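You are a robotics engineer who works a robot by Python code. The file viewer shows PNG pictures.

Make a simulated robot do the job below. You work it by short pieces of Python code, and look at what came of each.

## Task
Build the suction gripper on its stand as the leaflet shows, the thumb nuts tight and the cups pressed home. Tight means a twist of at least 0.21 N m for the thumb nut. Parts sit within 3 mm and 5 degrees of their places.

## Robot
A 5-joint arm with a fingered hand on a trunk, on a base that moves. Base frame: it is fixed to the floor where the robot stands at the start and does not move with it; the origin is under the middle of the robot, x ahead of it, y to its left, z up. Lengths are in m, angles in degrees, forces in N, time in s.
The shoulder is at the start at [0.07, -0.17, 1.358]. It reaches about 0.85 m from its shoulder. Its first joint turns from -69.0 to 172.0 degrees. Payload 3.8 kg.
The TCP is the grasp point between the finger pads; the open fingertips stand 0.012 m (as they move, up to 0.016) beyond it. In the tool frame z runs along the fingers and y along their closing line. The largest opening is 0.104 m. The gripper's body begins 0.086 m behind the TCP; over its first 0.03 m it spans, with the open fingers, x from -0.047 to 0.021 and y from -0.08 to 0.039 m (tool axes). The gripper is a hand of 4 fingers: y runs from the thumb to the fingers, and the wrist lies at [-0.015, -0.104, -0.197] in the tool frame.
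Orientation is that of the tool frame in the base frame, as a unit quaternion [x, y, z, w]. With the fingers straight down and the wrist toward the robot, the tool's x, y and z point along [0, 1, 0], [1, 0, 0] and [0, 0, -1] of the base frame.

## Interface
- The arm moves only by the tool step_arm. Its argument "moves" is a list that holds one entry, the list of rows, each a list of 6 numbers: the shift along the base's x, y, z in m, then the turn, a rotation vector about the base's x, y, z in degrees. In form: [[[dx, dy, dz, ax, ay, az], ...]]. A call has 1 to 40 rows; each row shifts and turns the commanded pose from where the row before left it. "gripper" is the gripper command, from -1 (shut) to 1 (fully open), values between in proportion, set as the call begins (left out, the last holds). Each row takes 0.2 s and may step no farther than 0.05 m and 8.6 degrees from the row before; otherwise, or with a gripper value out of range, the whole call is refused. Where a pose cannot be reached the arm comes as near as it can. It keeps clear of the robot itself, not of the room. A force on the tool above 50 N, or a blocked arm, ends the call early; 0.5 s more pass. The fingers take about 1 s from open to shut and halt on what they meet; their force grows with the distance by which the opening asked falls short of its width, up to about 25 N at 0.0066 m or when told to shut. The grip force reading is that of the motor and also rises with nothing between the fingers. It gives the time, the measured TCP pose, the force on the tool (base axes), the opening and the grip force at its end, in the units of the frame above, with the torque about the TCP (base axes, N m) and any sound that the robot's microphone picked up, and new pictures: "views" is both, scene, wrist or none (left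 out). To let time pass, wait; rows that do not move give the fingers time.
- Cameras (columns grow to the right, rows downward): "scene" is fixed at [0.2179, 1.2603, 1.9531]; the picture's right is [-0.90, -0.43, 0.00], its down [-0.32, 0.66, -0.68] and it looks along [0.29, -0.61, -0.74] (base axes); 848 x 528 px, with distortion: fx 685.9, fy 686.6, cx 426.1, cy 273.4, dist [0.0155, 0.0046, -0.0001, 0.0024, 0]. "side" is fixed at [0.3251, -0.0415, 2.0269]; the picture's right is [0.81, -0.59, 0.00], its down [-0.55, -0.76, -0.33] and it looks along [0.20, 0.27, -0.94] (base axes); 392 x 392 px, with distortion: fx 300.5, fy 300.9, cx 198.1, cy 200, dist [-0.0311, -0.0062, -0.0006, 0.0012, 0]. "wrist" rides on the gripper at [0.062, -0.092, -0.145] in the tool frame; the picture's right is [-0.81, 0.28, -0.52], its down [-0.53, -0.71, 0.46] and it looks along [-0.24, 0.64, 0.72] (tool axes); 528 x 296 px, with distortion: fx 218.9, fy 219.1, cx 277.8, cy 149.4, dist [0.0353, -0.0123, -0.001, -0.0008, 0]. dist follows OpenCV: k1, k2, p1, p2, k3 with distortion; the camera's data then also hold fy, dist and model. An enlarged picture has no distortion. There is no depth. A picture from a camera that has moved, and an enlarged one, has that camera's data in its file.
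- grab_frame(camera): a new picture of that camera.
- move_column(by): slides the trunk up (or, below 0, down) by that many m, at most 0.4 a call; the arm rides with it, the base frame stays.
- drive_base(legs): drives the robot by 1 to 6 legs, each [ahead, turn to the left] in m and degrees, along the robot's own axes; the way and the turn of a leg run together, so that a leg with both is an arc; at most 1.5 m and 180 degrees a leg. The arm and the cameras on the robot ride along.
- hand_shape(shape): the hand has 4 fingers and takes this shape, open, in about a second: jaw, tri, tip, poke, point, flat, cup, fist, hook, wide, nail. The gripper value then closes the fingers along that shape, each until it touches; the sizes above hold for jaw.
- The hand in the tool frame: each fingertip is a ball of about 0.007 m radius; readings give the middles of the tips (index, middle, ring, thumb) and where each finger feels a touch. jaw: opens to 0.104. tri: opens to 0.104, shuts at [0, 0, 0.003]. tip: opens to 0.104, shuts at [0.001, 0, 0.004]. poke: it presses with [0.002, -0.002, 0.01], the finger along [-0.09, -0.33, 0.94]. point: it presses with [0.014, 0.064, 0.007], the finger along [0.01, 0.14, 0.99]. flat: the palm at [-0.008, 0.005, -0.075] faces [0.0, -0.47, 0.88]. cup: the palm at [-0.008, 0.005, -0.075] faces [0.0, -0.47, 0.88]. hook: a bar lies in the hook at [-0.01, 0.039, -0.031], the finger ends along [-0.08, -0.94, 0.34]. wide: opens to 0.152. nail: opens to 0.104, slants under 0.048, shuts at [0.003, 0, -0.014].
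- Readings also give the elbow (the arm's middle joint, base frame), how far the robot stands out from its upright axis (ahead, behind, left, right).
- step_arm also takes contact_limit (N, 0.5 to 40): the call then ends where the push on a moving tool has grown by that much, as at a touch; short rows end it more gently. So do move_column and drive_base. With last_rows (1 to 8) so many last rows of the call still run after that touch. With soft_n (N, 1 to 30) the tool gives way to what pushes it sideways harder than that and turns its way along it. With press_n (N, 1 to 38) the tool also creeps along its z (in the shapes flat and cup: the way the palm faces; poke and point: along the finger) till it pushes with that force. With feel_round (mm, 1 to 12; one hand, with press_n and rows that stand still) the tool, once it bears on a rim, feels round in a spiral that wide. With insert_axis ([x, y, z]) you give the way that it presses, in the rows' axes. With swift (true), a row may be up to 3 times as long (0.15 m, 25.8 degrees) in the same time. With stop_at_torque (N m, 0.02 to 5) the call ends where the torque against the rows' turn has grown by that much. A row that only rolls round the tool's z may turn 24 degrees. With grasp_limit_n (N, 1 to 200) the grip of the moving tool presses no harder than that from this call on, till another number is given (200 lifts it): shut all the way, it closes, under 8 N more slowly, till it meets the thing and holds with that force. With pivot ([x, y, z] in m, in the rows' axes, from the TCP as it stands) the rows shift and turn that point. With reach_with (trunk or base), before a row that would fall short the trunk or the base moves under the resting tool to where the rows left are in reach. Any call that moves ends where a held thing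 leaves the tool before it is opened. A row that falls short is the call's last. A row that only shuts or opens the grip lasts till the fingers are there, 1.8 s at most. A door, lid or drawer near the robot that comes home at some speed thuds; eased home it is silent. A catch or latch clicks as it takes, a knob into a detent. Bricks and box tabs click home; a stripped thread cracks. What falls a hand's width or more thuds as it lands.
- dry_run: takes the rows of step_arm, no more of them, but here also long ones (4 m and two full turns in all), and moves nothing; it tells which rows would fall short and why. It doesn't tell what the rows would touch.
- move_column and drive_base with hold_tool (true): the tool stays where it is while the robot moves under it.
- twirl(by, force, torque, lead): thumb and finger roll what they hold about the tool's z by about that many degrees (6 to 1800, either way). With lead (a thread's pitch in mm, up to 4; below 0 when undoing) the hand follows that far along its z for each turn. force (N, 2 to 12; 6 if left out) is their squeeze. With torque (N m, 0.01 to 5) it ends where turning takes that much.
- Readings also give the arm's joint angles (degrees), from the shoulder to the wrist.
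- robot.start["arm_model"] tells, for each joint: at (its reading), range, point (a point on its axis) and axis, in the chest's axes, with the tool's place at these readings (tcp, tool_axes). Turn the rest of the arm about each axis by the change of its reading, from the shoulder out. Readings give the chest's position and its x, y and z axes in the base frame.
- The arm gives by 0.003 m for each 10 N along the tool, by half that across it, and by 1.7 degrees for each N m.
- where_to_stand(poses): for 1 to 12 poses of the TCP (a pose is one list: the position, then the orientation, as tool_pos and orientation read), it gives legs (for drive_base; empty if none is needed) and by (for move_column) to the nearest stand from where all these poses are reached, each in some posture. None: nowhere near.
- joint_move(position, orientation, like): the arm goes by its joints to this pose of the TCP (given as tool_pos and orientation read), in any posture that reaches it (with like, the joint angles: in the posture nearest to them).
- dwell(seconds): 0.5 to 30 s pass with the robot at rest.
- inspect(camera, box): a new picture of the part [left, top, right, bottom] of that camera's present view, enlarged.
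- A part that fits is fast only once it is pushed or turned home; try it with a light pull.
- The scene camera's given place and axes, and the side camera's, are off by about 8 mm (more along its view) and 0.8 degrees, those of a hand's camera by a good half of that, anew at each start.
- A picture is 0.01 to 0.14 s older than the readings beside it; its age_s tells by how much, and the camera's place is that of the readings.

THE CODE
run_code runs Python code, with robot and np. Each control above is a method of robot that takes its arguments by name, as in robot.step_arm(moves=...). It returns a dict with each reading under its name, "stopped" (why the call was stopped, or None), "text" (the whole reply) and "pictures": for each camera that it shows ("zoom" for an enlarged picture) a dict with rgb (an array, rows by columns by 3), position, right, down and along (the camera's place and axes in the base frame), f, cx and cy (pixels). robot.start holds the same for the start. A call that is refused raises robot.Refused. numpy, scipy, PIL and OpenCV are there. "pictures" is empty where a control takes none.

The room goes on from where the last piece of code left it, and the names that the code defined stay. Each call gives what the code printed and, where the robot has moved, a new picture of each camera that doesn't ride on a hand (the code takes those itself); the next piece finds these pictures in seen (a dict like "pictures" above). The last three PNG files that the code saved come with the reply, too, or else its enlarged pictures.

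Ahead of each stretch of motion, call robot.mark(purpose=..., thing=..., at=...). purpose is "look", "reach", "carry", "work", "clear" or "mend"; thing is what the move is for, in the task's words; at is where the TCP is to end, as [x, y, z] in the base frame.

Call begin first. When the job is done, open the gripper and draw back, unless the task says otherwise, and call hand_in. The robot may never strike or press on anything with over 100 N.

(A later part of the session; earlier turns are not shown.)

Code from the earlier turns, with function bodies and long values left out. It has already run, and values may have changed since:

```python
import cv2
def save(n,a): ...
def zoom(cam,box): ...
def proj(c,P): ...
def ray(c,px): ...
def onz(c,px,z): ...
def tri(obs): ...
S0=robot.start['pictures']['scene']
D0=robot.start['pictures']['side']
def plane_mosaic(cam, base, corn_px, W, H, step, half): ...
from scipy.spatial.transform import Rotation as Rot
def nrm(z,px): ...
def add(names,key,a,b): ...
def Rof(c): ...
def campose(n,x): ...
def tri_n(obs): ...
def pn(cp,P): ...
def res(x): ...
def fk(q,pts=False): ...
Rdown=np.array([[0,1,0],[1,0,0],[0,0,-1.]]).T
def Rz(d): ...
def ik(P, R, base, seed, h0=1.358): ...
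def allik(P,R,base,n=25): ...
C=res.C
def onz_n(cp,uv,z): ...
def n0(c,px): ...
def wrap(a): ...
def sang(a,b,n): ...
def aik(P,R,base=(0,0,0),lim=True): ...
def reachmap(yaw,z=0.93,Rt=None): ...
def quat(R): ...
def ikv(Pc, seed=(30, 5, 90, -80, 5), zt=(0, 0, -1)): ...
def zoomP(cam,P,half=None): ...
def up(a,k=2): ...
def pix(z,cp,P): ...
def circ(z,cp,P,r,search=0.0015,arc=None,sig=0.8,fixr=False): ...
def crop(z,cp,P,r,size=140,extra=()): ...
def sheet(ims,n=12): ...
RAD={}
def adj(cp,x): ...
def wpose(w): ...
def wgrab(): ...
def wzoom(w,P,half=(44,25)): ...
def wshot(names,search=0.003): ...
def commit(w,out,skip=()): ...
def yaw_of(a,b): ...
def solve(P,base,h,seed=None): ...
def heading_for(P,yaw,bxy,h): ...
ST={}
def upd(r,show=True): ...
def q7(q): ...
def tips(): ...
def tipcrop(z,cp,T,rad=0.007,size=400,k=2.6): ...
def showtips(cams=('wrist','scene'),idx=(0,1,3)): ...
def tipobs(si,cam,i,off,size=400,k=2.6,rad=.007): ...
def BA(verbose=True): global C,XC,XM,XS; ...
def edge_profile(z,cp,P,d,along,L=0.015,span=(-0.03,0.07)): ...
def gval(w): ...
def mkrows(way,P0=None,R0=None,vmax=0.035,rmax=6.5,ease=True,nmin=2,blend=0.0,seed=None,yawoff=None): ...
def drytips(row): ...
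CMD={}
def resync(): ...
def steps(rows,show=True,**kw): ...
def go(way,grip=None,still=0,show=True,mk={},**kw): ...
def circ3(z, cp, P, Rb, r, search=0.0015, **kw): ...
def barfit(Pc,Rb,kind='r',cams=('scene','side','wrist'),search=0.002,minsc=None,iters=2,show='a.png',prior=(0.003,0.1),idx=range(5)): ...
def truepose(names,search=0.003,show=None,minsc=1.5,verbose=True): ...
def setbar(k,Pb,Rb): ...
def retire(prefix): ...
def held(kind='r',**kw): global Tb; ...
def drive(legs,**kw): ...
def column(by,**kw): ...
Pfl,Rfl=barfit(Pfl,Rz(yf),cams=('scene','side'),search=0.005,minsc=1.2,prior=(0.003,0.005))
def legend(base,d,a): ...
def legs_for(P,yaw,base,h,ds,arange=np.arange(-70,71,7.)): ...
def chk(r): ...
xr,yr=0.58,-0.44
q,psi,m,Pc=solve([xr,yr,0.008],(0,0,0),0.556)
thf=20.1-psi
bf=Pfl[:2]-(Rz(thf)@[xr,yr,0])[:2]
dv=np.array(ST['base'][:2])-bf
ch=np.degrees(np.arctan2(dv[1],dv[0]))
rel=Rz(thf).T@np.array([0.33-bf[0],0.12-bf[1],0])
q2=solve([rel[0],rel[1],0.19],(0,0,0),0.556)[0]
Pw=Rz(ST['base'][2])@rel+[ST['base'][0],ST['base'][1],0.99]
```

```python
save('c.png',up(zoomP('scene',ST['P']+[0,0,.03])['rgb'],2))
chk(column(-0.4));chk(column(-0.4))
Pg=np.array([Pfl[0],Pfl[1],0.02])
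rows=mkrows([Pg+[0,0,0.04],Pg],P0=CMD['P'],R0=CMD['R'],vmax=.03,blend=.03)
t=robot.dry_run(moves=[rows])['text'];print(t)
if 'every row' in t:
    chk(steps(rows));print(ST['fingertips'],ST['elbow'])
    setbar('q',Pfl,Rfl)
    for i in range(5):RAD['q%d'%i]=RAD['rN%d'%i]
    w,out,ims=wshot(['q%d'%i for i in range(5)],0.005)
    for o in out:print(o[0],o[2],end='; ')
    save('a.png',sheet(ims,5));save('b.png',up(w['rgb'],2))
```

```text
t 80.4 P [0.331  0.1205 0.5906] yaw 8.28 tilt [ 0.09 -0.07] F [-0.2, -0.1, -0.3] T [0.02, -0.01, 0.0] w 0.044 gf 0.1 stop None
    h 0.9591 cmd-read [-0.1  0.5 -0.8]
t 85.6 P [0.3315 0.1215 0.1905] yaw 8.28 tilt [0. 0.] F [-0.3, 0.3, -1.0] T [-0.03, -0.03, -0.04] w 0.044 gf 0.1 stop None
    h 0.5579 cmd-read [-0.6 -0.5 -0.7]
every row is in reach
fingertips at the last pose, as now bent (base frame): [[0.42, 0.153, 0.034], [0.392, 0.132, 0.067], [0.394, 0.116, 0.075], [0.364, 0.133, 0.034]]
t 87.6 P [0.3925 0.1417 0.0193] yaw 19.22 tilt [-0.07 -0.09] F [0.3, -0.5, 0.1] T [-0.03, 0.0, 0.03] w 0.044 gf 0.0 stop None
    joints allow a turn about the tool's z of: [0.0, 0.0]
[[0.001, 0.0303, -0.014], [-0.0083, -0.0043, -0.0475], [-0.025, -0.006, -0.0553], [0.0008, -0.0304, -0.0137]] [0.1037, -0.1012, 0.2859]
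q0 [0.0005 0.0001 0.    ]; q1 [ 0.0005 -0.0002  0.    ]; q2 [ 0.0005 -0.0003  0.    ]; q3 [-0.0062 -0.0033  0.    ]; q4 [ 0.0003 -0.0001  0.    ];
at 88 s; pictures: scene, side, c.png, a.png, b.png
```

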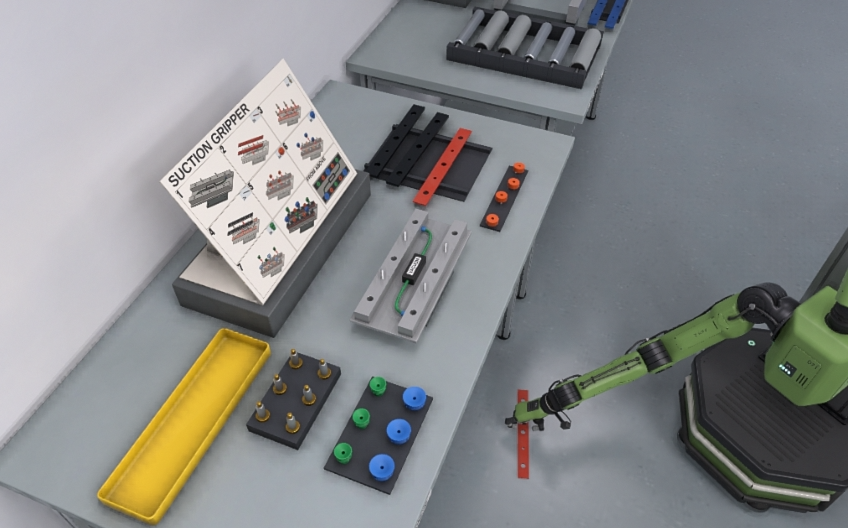

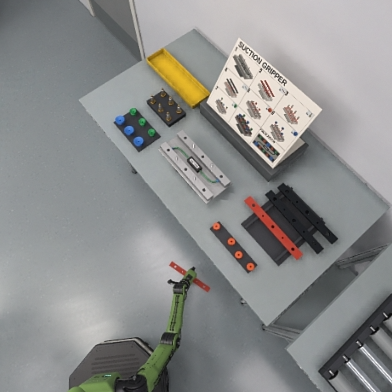

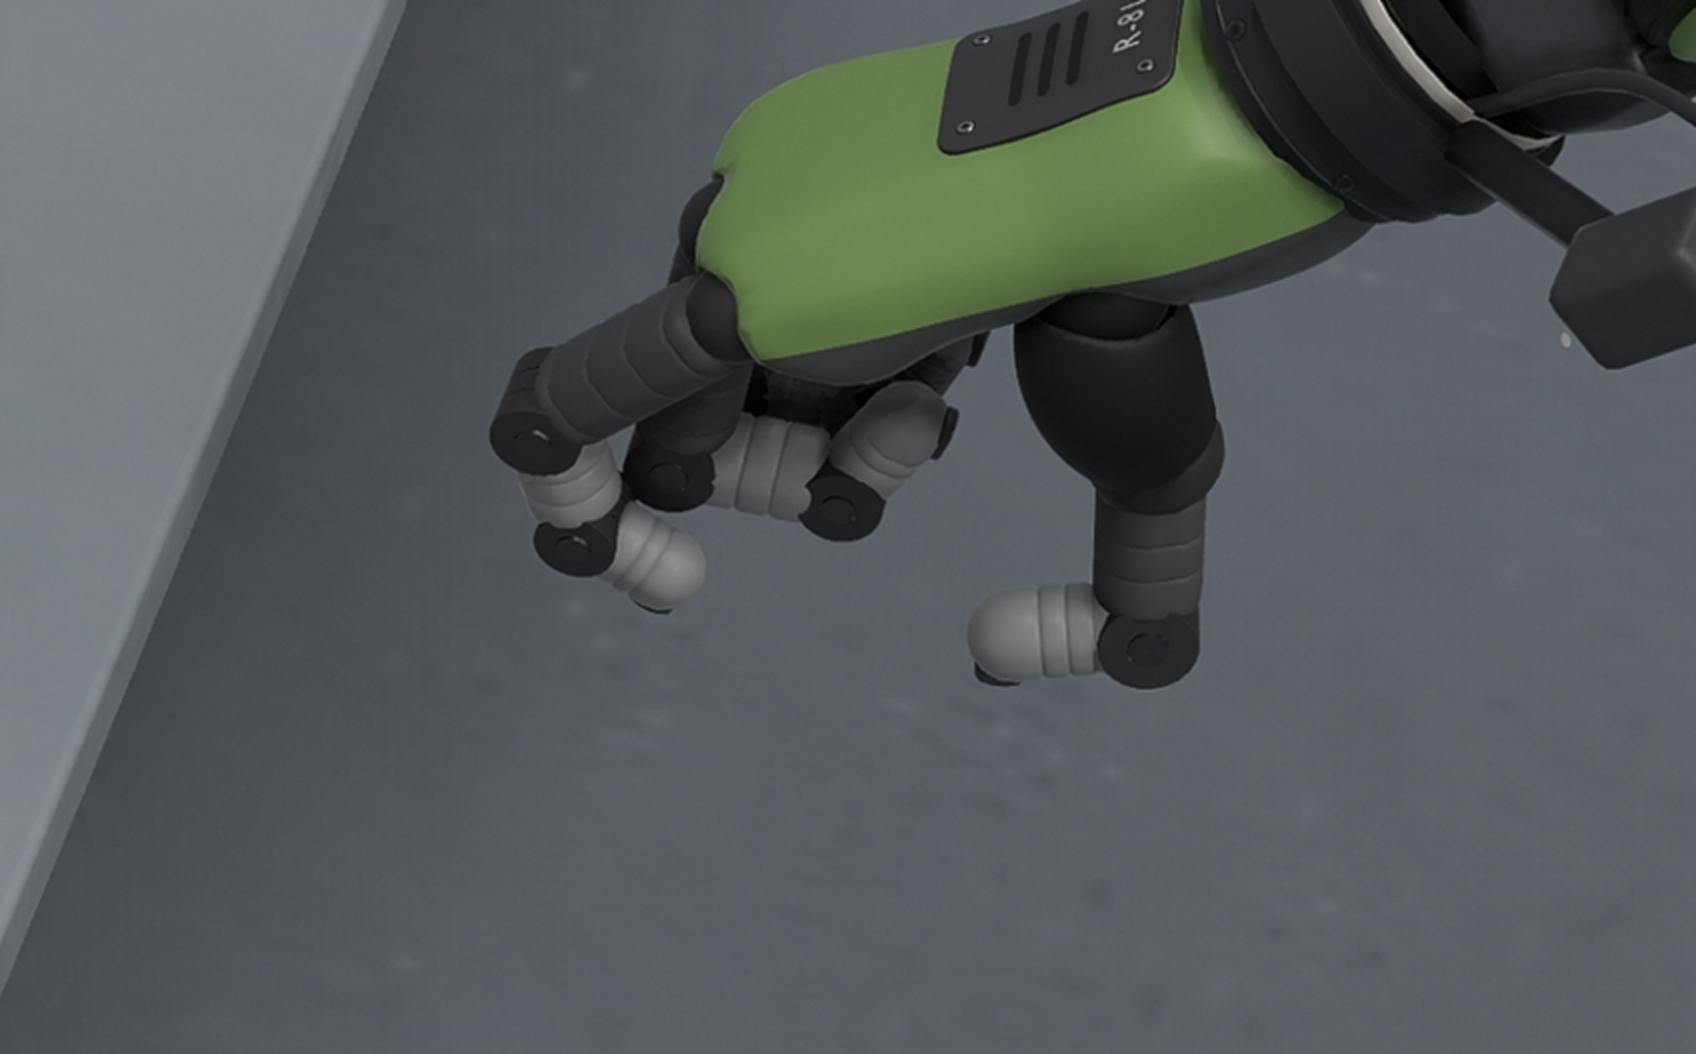

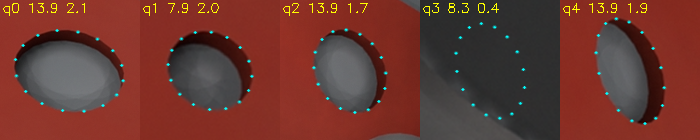

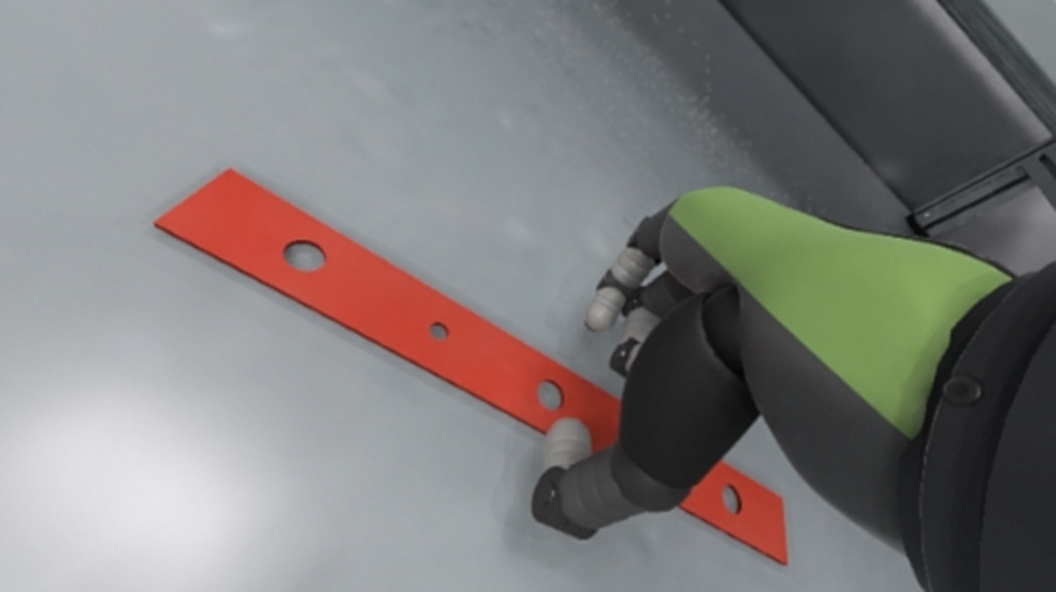

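```python
Pc_=Pfl+[0.0005,-0.0002,0]
Pg=Pc_-ST['R']@[0.001,0,0];Pg[2]=-0.001
off=ST['P']-CMD['P'];print(off)
chk(go([Pg],mk=dict(vmax=.008)))
r=steps([[0]*6]*5,press_n=3);print(ST['fingertips'])
w,out,ims=wshot(['q0','q1','q2','q4'],0.003)
for o in out:print(o[0],o[2],end='; ')
print((Pc_-ST['P'])@ST['R'])
save('a.png',up(zoomP('scene',ST['P'])['rgb'][130:400,270:600],4))
z=wzoom(w,ST['P']+[0,0,.008],(60,34));save('c.png',up(z['rgb'],2))
```

```text
[ 0.0001 -0.0003 -0.0007]
t 88.8 P [ 0.3931  0.1397 -0.0011] yaw 20.36 tilt [-0.19  0.13] F [0.2, -0.8, -0.1] T [0.0, 0.0, 0.0] w 0.044 gf 0.1 stop None
    joints allow a turn about the tool's z of: [0.0, 0.0]
    aim [ 0.3932  0.1408 -0.001 ] yaw 20.42 err [-0.1 -1.1 -0.1] rows 5 margin 46
t 90.1 P [ 0.394   0.1401 -0.0064] yaw 20.36 tilt [-0.19  0.13] F [-1.6, -0.9, 3.1] T [-0.02, -0.01, 0.05] w 0.0437 gf 0.0 stop None
    mean force: [0.03, 0.17, 0.02] | touch: [[0.0051, 0.0262, -0.0069], -, -, [-0.0031, -0.0254, -0.0058]] | joints allow a turn about the tool's z of: [0.0, 0.0]
[[0.0007, 0.0293, -0.0138], [-0.0083, -0.0043, -0.0475], [-0.025, -0.006, -0.0553], [0.0011, -0.0304, -0.015]]
q0 [-0.0002 -0.0012  0.    ]; q1 [-0.0004 -0.0011  0.    ]; q2 [-0.0006 -0.0009  0.    ]; q4 [-0.0012 -0.0002  0.    ]; [ 0.002  -0.0005 -0.0108]
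at 90 s; pictures: scene, side, a.png, c.png
```

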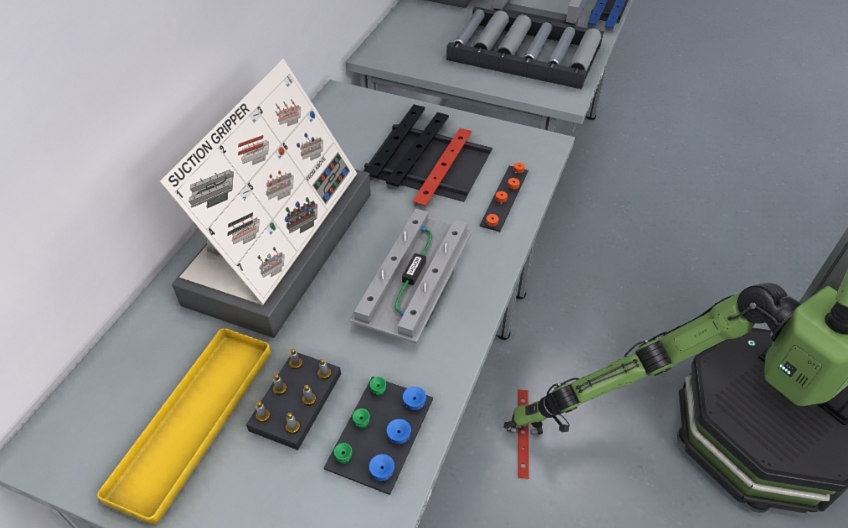

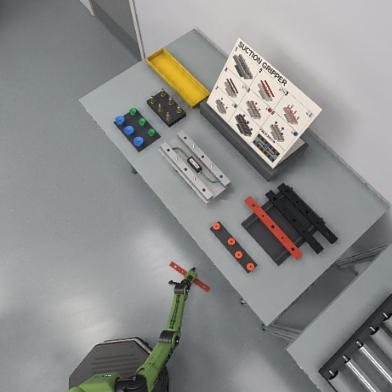

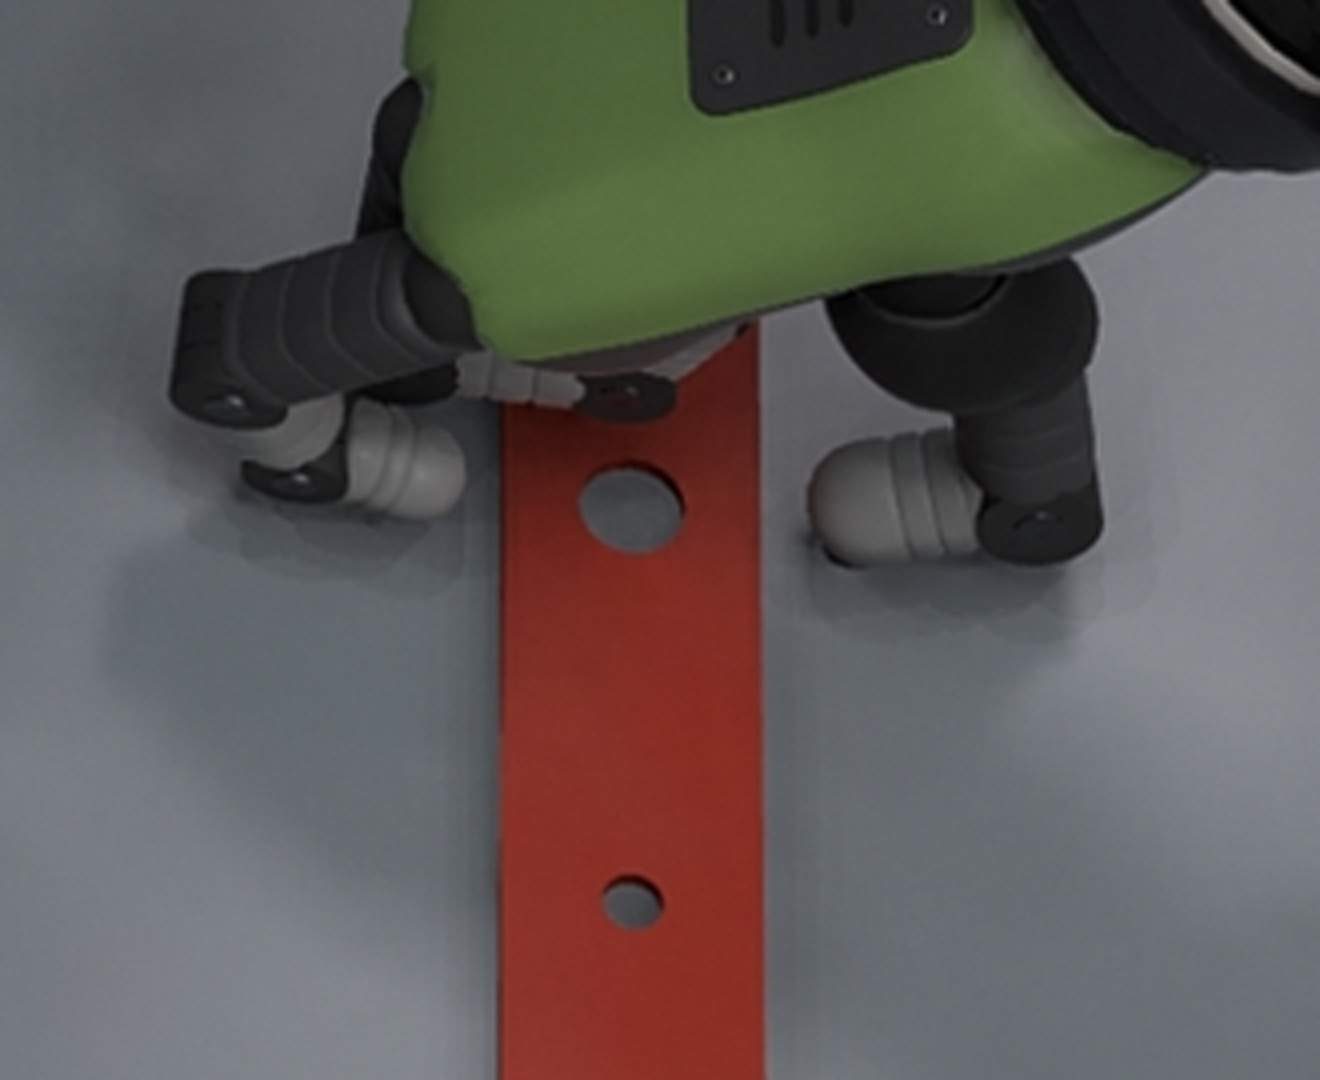

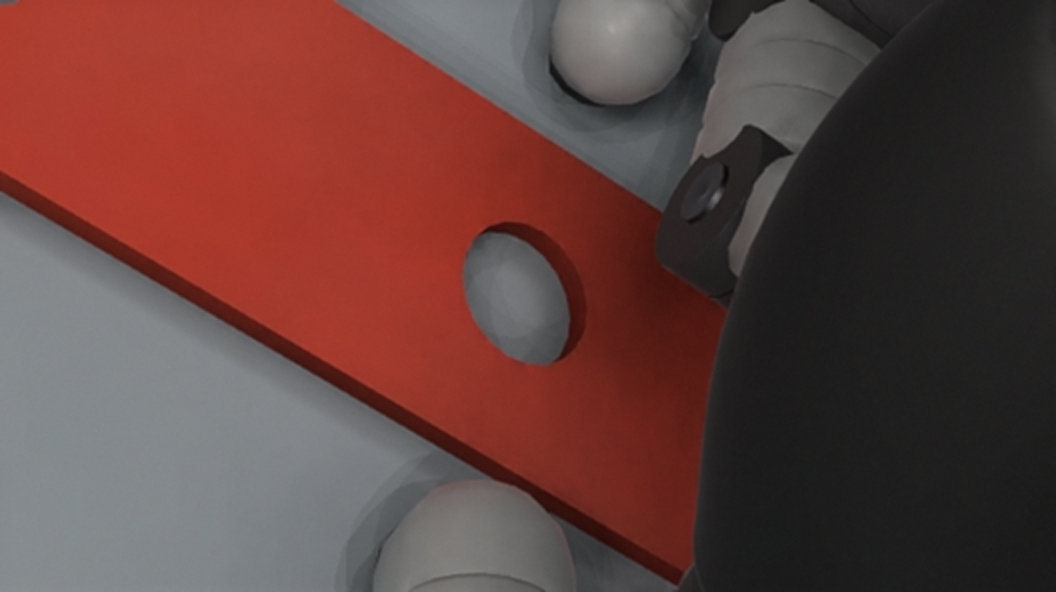

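```python
r=steps([[0]*6]*2,gripper=-1,grasp_limit_n=5,press_n=3);print(ST['fingertips'])
def handviews(P=None):
    P=ST['P'] if P is None else P
    a=zoomP('scene',P);c=pix(a,C['scene'],P).astype(int);c=np.clip(c,[150,110],[698,418])
    a=up(a['rgb'][c[1]-110:c[1]+110,c[0]-150:c[0]+150],3)
    w=wgrab();z=wzoom(w,P,(60,34));b=cv2.resize(z['rgb'],(int(528*660/296),660),interpolation=cv2.INTER_CUBIC)
    return np.hstack([a,b[:,150:-150]])
save('a.png',handviews(ST['P']+[0,0,.008]))
```

```text
t 91.0 P [ 0.3945  0.1398 -0.0064] yaw 20.36 tilt [-0.19  0.13] F [1.8, 0.2, 2.4] T [0.01, -0.02, 0.0] w 0.0325 gf 3.5 stop None
    mean force: [0.75, 0.18, 1.96] | touch: [[0.0052, 0.0173, -0.007], -, -, -] | joints allow a turn about the tool's z of: [0.0, 0.0]
[[0.0021, 0.0208, -0.0138], [-0.0083, -0.0043, -0.0475], [-0.025, -0.006, -0.0553], [0.0018, -0.0261, -0.015]]
at 91 s; pictures: scene, side, a.png
```

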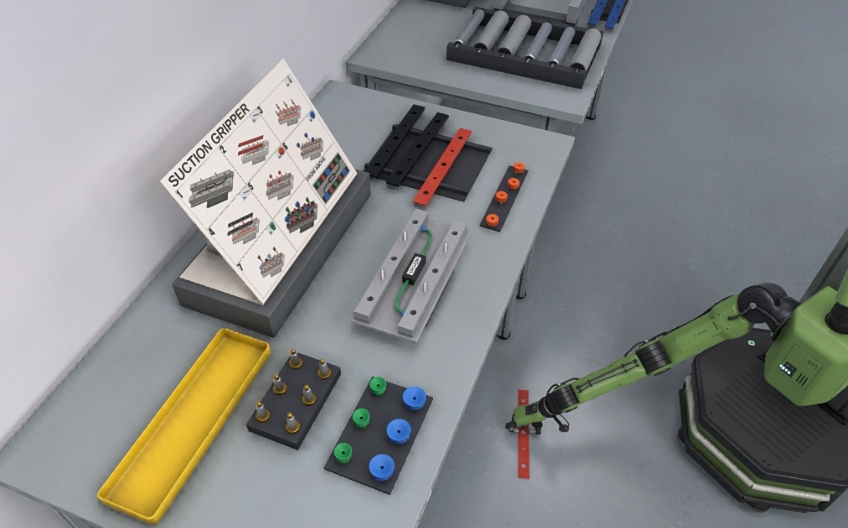

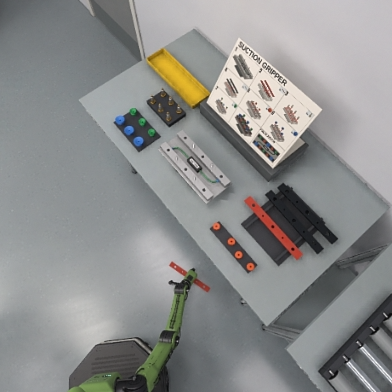

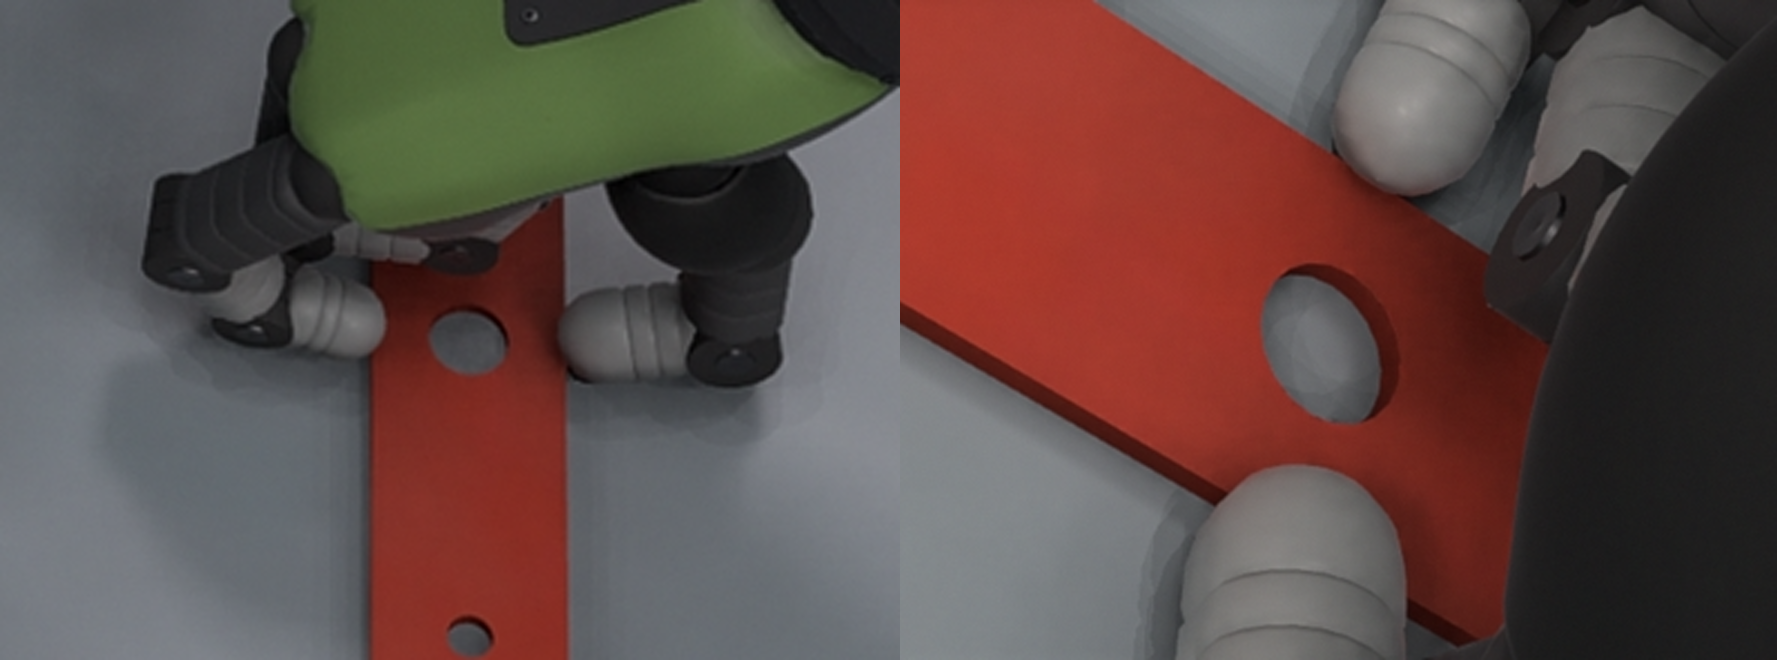

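```python
r=steps([[0]*6]*5,gripper=-1,grasp_limit_n=5,press_n=3);print(ST['fingertips'])
save('a.png',handviews(ST['P']+[0,0,.008]))
```

```text
t 92.5 P [ 0.3936  0.1396 -0.0063] yaw 20.36 tilt [-0.25  0.04] F [0.5, -0.2, 1.7] T [-0.01, 0.03, 0.01] w 0.0286 gf 5.1 stop None
    mean force: [-1.15, -0.4, 3.2] | touch: [[0.0004, 0.0169, -0.0083], -, -, [-0.0019, -0.018, -0.007]] | joints allow a turn about the tool's z of: [0.0, 0.0]
[[0.0021, 0.0208, -0.0138], [-0.0087, -0.0028, -0.0565], [-0.0254, -0.0052, -0.0642], [0.0014, -0.0234, -0.0143]]
at 93 s; pictures: scene, side, a.png
```

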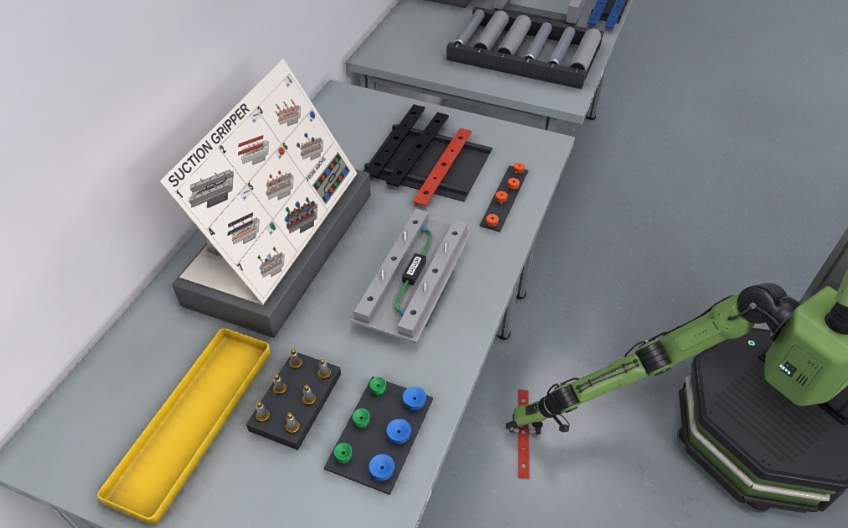

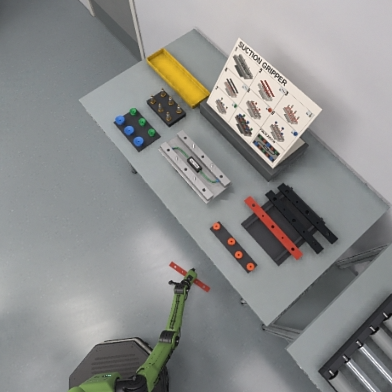

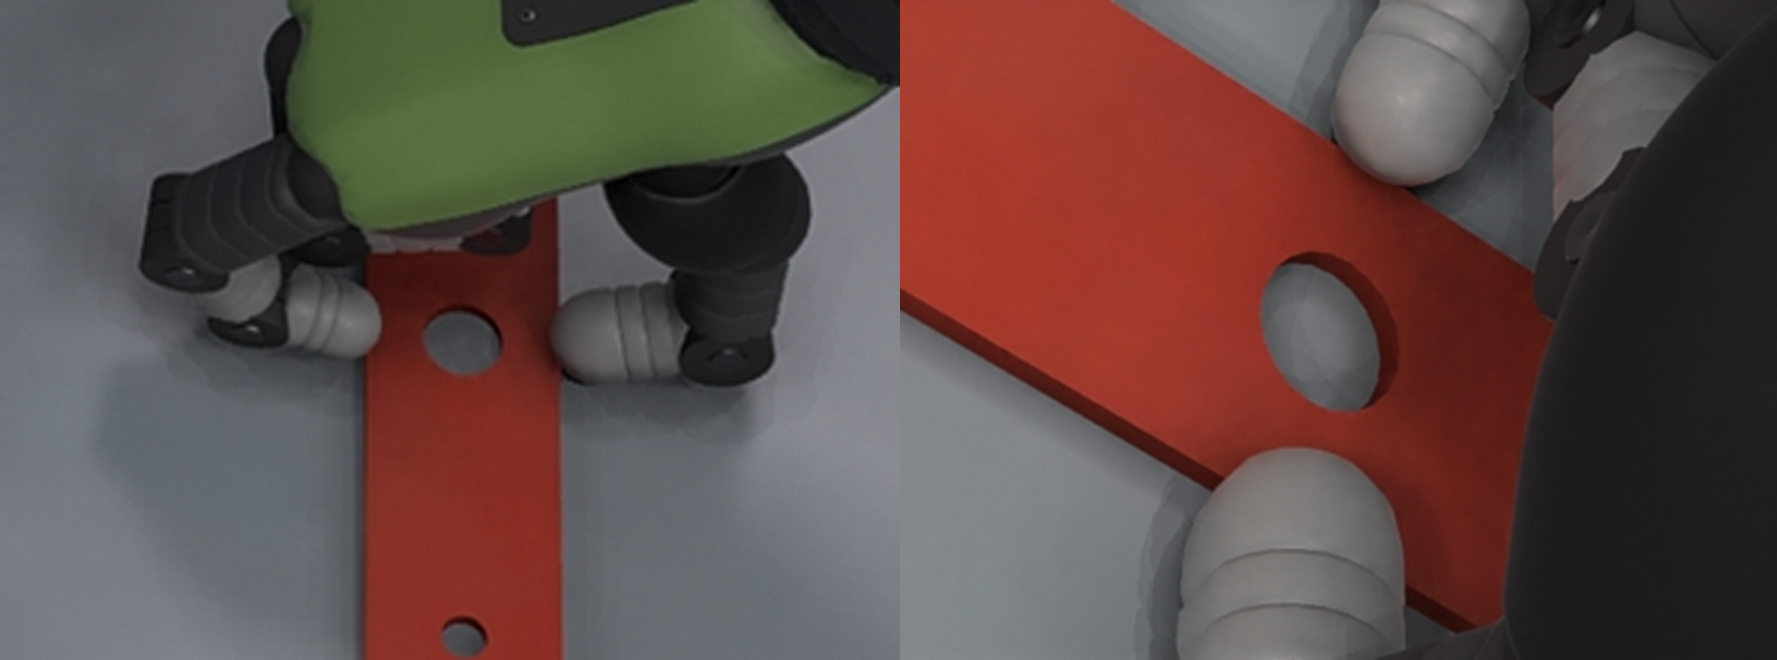

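```python
Tb=(np.array([0.001,-0.0005,-0.0095]),Rdown.T@np.eye(3))
chk(go([CMD['P']+[0,0,0.018]],mk=dict(vmax=.008)));print(ST['fingertips'])
Pb2,Rb2=held(search=0.003,cams=('scene','wrist'),minsc=1.3)
save('b.png',handviews(ST['P']+[0,0,.008]))
chk(upd(robot.dwell(seconds=3)));print(ST['fingertips'])
Tb=((Pb2-ST['P'])@ST['R'],ST['R'].T@Rb2)
Pb2,Rb2=held(search=0.003,cams=('scene','wrist'),minsc=1.3)
save('c.png',handviews(ST['P']+[0,0,.008]))
```

```text
t 93.6 P [0.3923 0.1385 0.0111] yaw 19.70 tilt [0.16 0.03] F [0.2, 1.2, -0.1] T [-0.05, 0.02, -0.02] w 0.0284 gf 4.9 stop None
    touch: [[-0.002, 0.0179, -0.0083], -, -, [-0.0019, -0.0176, -0.008]] | joints allow a turn about the tool's z of: [0.0, 0.0]
    aim [0.3934 0.14   0.0108] yaw 19.42 err [-1.1 -1.5  0.3] rows 4 margin 44
[[0.002, 0.0206, -0.0136], [-0.0087, -0.0028, -0.0565], [-0.0254, -0.0052, -0.0642], [0.0014, -0.0234, -0.0143]]
bar [0.3911 0.141  0.021 ] yaw 18.96 pitch(+y end up) -5.69 n 6 res [-0.2 -0.1 -0.   0.2 -0.2 -1.  -2.3 -0.3 -1.7  0.3 -1.3  0.8]
   in tool [ 2.8 -0.2 -9.9] yaw in hand -0.74
t 96.6 P [0.3924 0.1387 0.011 ] yaw 19.70 tilt [0.16 0.03] F [0.2, 0.2, -0.8] T [0.0, 0.0, -0.01] w 0.0284 gf 5.4 stop None
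    mean force: [0.05, 0.01, -0.49] | touch: [[-0.0022, 0.0168, -0.0072], -, -, [-0.0016, -0.018, -0.0069]]
[[0.002, 0.0206, -0.0136], [-0.0087, -0.0028, -0.0565], [-0.0254, -0.0052, -0.0642], [0.0014, -0.0234, -0.0143]]
bar [0.3912 0.1413 0.0211] yaw 19.04 pitch(+y end up) -5.79 n 8 res [ 0.   0.   0.   0.2 -0.9 -1.1 -0.  -0.  -2.4 -0.4 -1.6  0.1 -1.   0.4  0.1  1.4]
   in tool [  2.8  -0.2 -10.1] yaw in hand -0.66
at 97 s; pictures: scene, side, b.png, a.png, c.png
```

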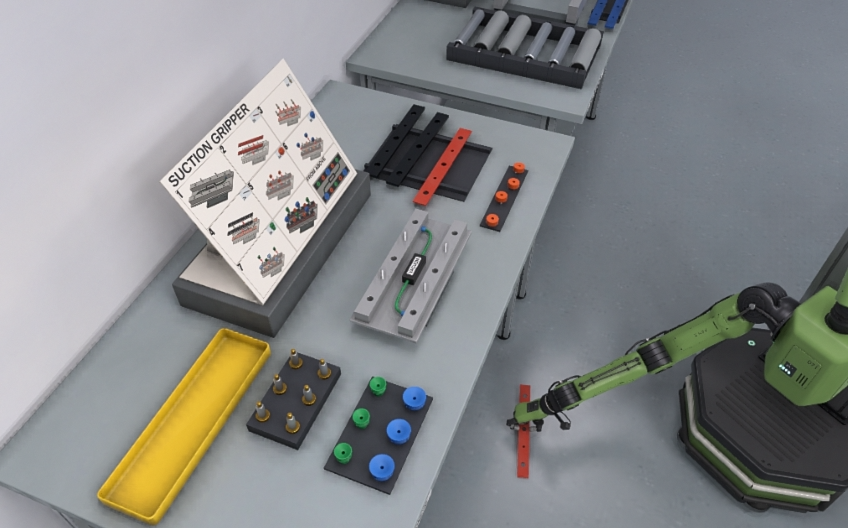

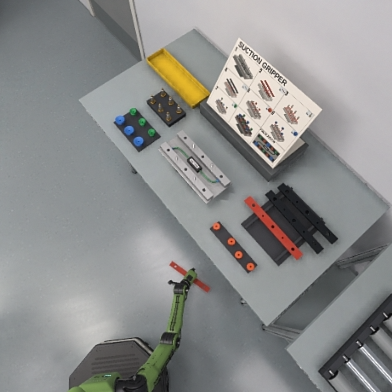

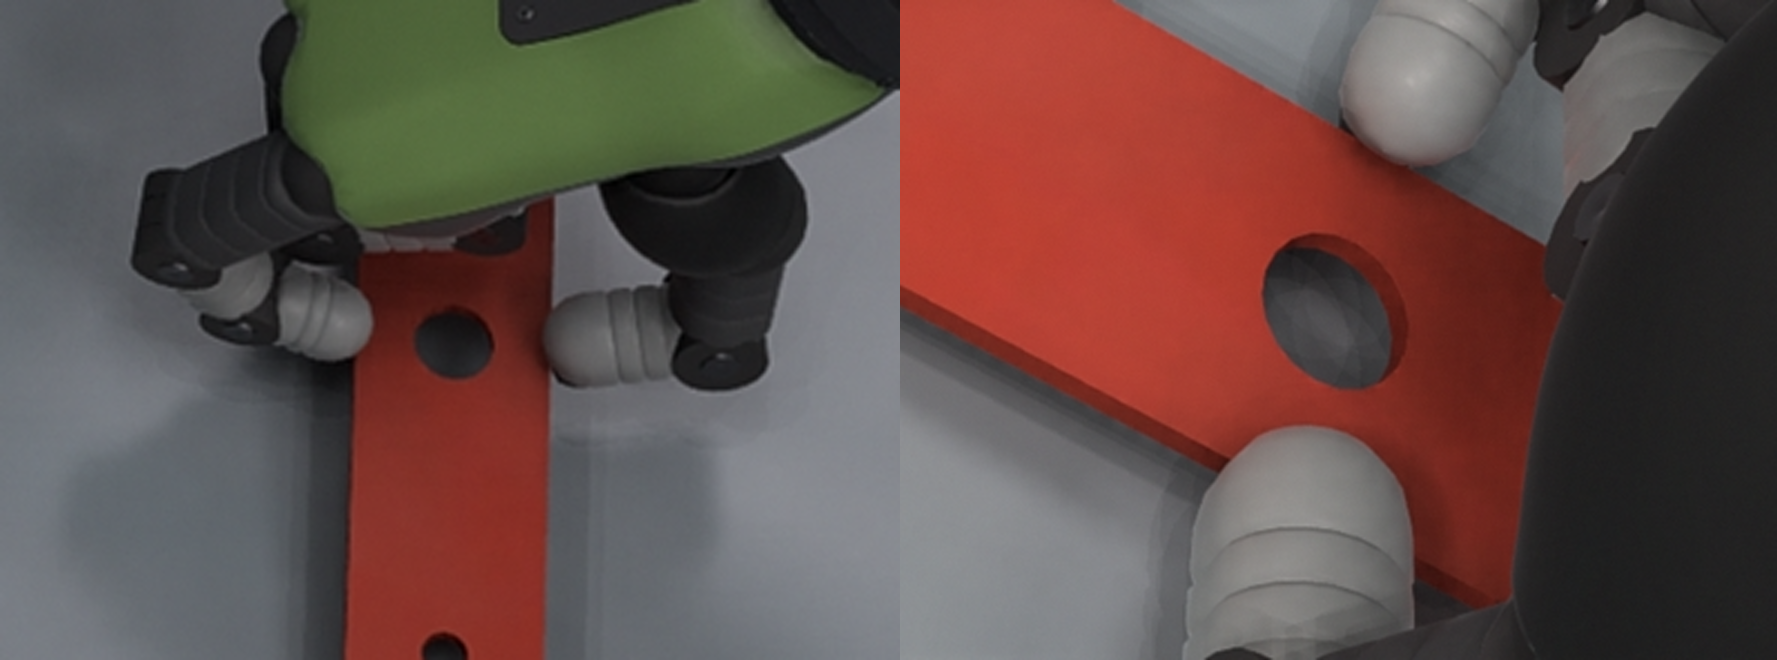

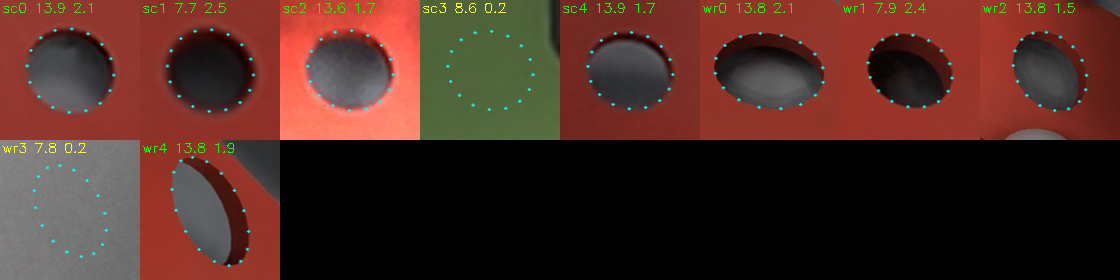

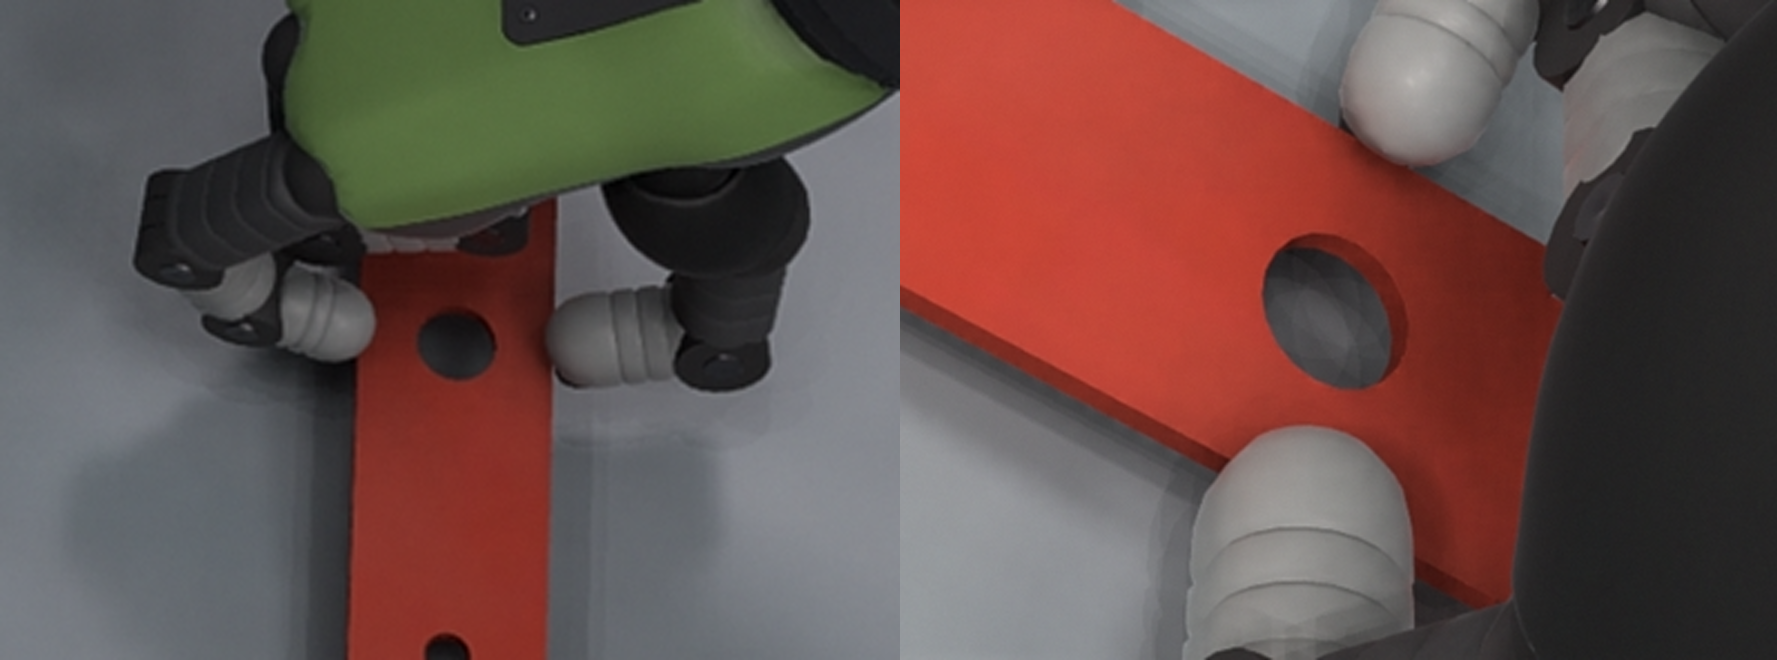

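```python
chk(go([CMD['P']+[0,0,0.025]],mk=dict(vmax=.008)));print(ST['fingertips'])
save('c.png',handviews(ST['P']+[0,0,.008]))
save('b.png',up(wgrab()['rgb'],2))
def held_multi(pitches,kind='r',**kw):
    best=None
    for p in pitches:
        try:
            Pb,Rb=barfit(ST['P']+ST['R']@Tb[0],ST['R']@Tb[1]@Rot.from_euler('x',p,degrees=True).as_matrix(),kind=kind,**kw)
            if best is None or len(barfit.obs)>best[0]:best=(len(barfit.obs),Pb,Rb)
        except Exception as e: print('no fit',p)
    return best[1:]
Pb2,Rb2=held_multi([0,-9],search=0.004,cams=('scene','wrist'),minsc=1.3)
```

```text
t 98.0 P [0.3931 0.1404 0.0362] yaw 17.82 tilt [0.23 0.12] F [-0.5, 0.8, 1.2] T [-0.03, 0.01, 0.02] w 0.0284 gf 5.7 stop None
    touch: [[-0.002, 0.0165, -0.0079], -, -, [-0.0021, -0.0178, -0.0069]] | joints allow a turn about the tool's z of: [0.0, 0.0]
    aim [0.3934 0.14   0.0358] yaw 17.56 err [-0.3  0.4  0.4] rows 5 margin 46
[[0.002, 0.0206, -0.0136], [-0.0087, -0.0028, -0.0565], [-0.0254, -0.0052, -0.0642], [0.0014, -0.0234, -0.0143]]
bar [0.3917 0.1413 0.0458] yaw 17.19 pitch(+y end up) -6.73 n 7 res [-0.   0.2 -0.6  1.5  1.1 -2.2 -0.5 -0.4 -0.4 -0.9  0.1  0.2 -0.8  1.8]
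bar [0.3917 0.1413 0.0458] yaw 17.19 pitch(+y end up) -6.68 n 7 res [ 0.1  0.3 -0.7  1.2  0.9 -1.9 -0.4 -0.5 -0.4 -0.9  0.1  0.1 -1.1  1.7]
at 98 s; pictures: scene, side, c.png, b.png, a.png
```

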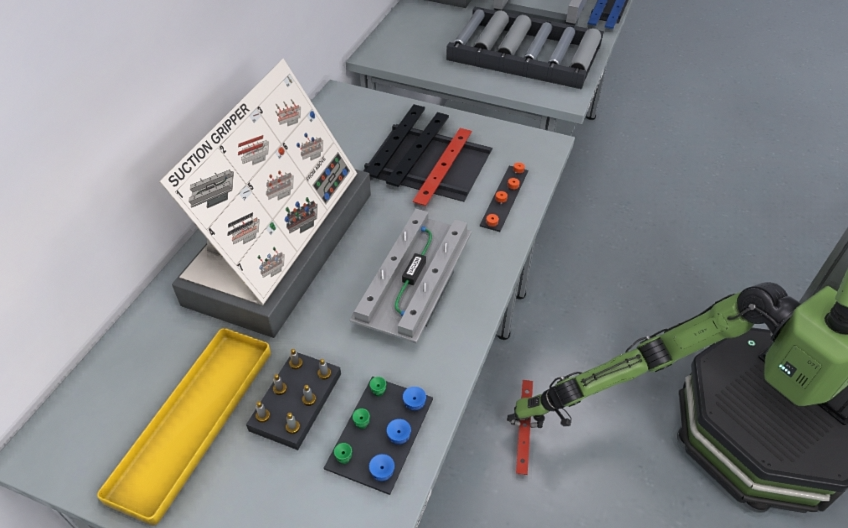

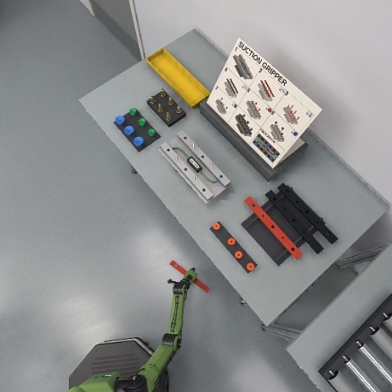

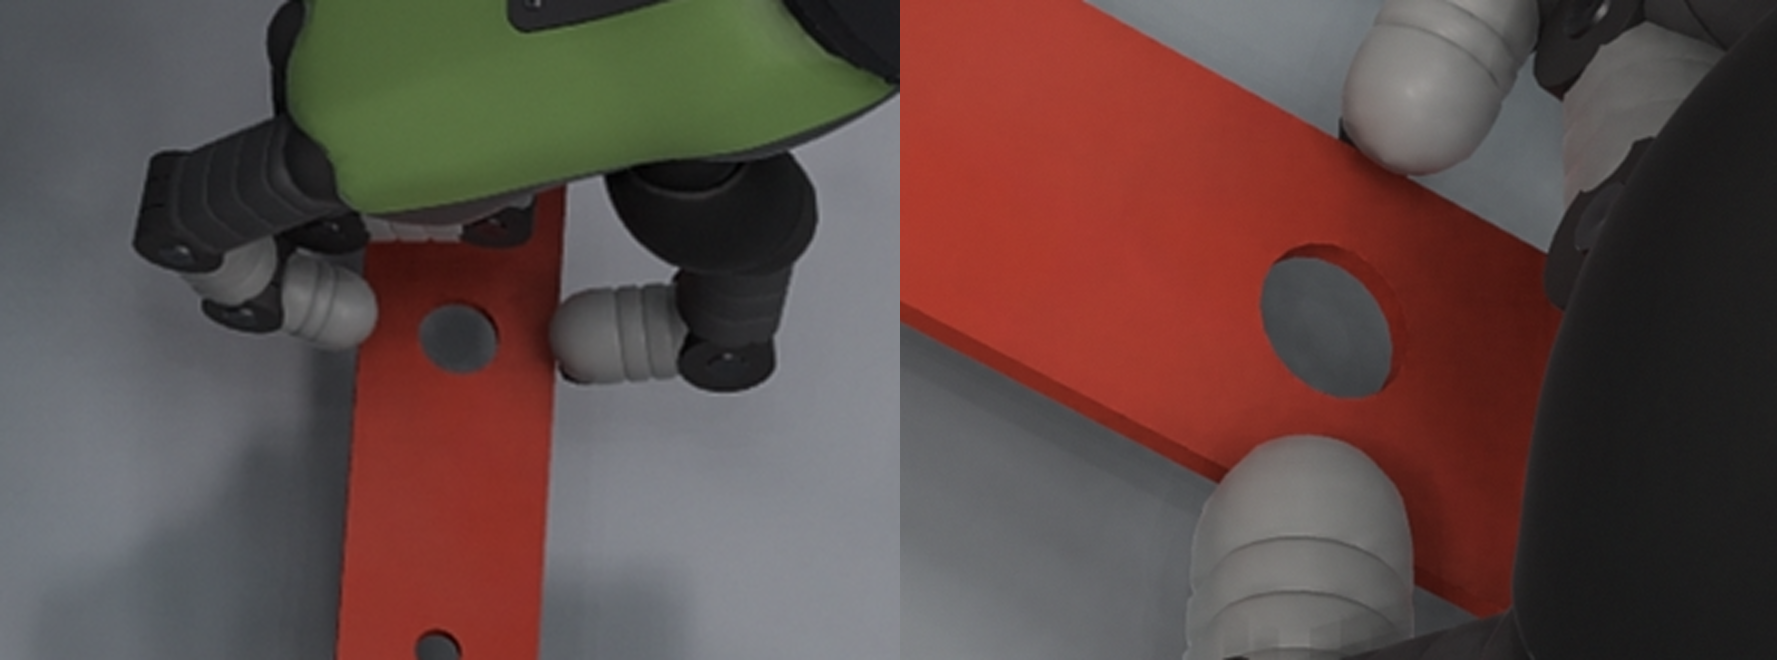

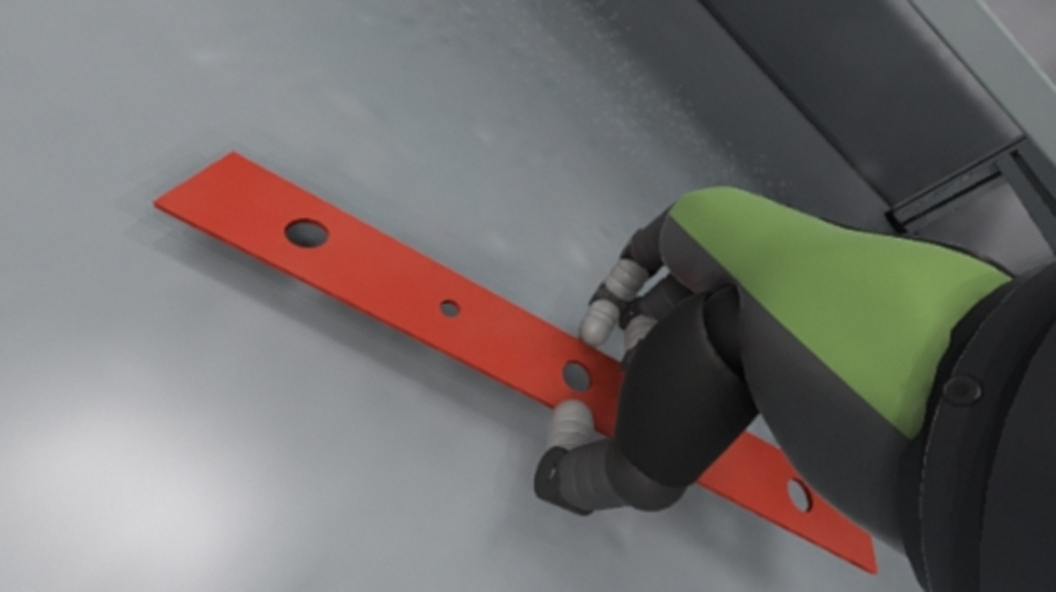

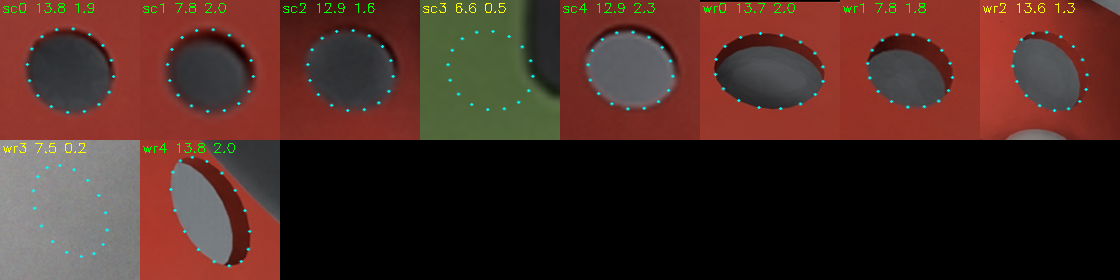

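```python
def whold(Tb,kind='r',search=0.002,show=None,idx=(0,1,2,4)):
    """bar pose in the tool frame from the wrist camera alone"""
    Pb,Rb=barfit(ST['P']+ST['R']@Tb[0],ST['R']@Tb[1],kind=kind,cams=('wrist',),minsc=1.2,search=search,show=show,idx=idx,prior=(0.002,0.1))
    T=((Pb-ST['P'])@ST['R'],ST['R'].T@Rb);ay=T[1][:,1]
    print('   in hand',(T[0]*1e3).round(1),'pitch %.2f yaw %.2f'%(np.degrees(np.arcsin(-ay[2])),np.degrees(np.arctan2(-ay[1],ay[0]))))
    return T
Tb=((Pb2-ST['P'])@ST['R'],ST['R'].T@Rb2)
Tb=whold(Tb)
chk(upd(robot.dwell(seconds=3)))
Tb=whold(Tb,show='a.png')
```

```text
bar [0.3921 0.1416 0.0455] yaw 17.20 pitch(+y end up) -7.16 n 4 res [ 0. -0. -0.  0.  0. -0. -0.  0.]
   in hand [ 1.4 -0.5 -9.3] pitch -7.20 yaw -0.59
t 101.0 P [0.393  0.1405 0.036 ] yaw 17.82 tilt [0.23 0.12] F [0.4, 0.3, -0.9] T [-0.03, 0.01, -0.04] w 0.0284 gf 5.0 stop None
    mean force: [-0.08, 0.02, -0.22] | touch: [[-0.0021, 0.018, -0.0079], -, -, [-0.0022, -0.0162, -0.0073]]
bar [0.392  0.1418 0.0454] yaw 17.20 pitch(+y end up) -7.14 n 4 res [ 0. -0. -0.  0.  0.  0.  0. -0.]
   in hand [ 1.6 -0.5 -9.4] pitch -7.18 yaw -0.59
at 101 s; pictures: scene, side, a.png
```

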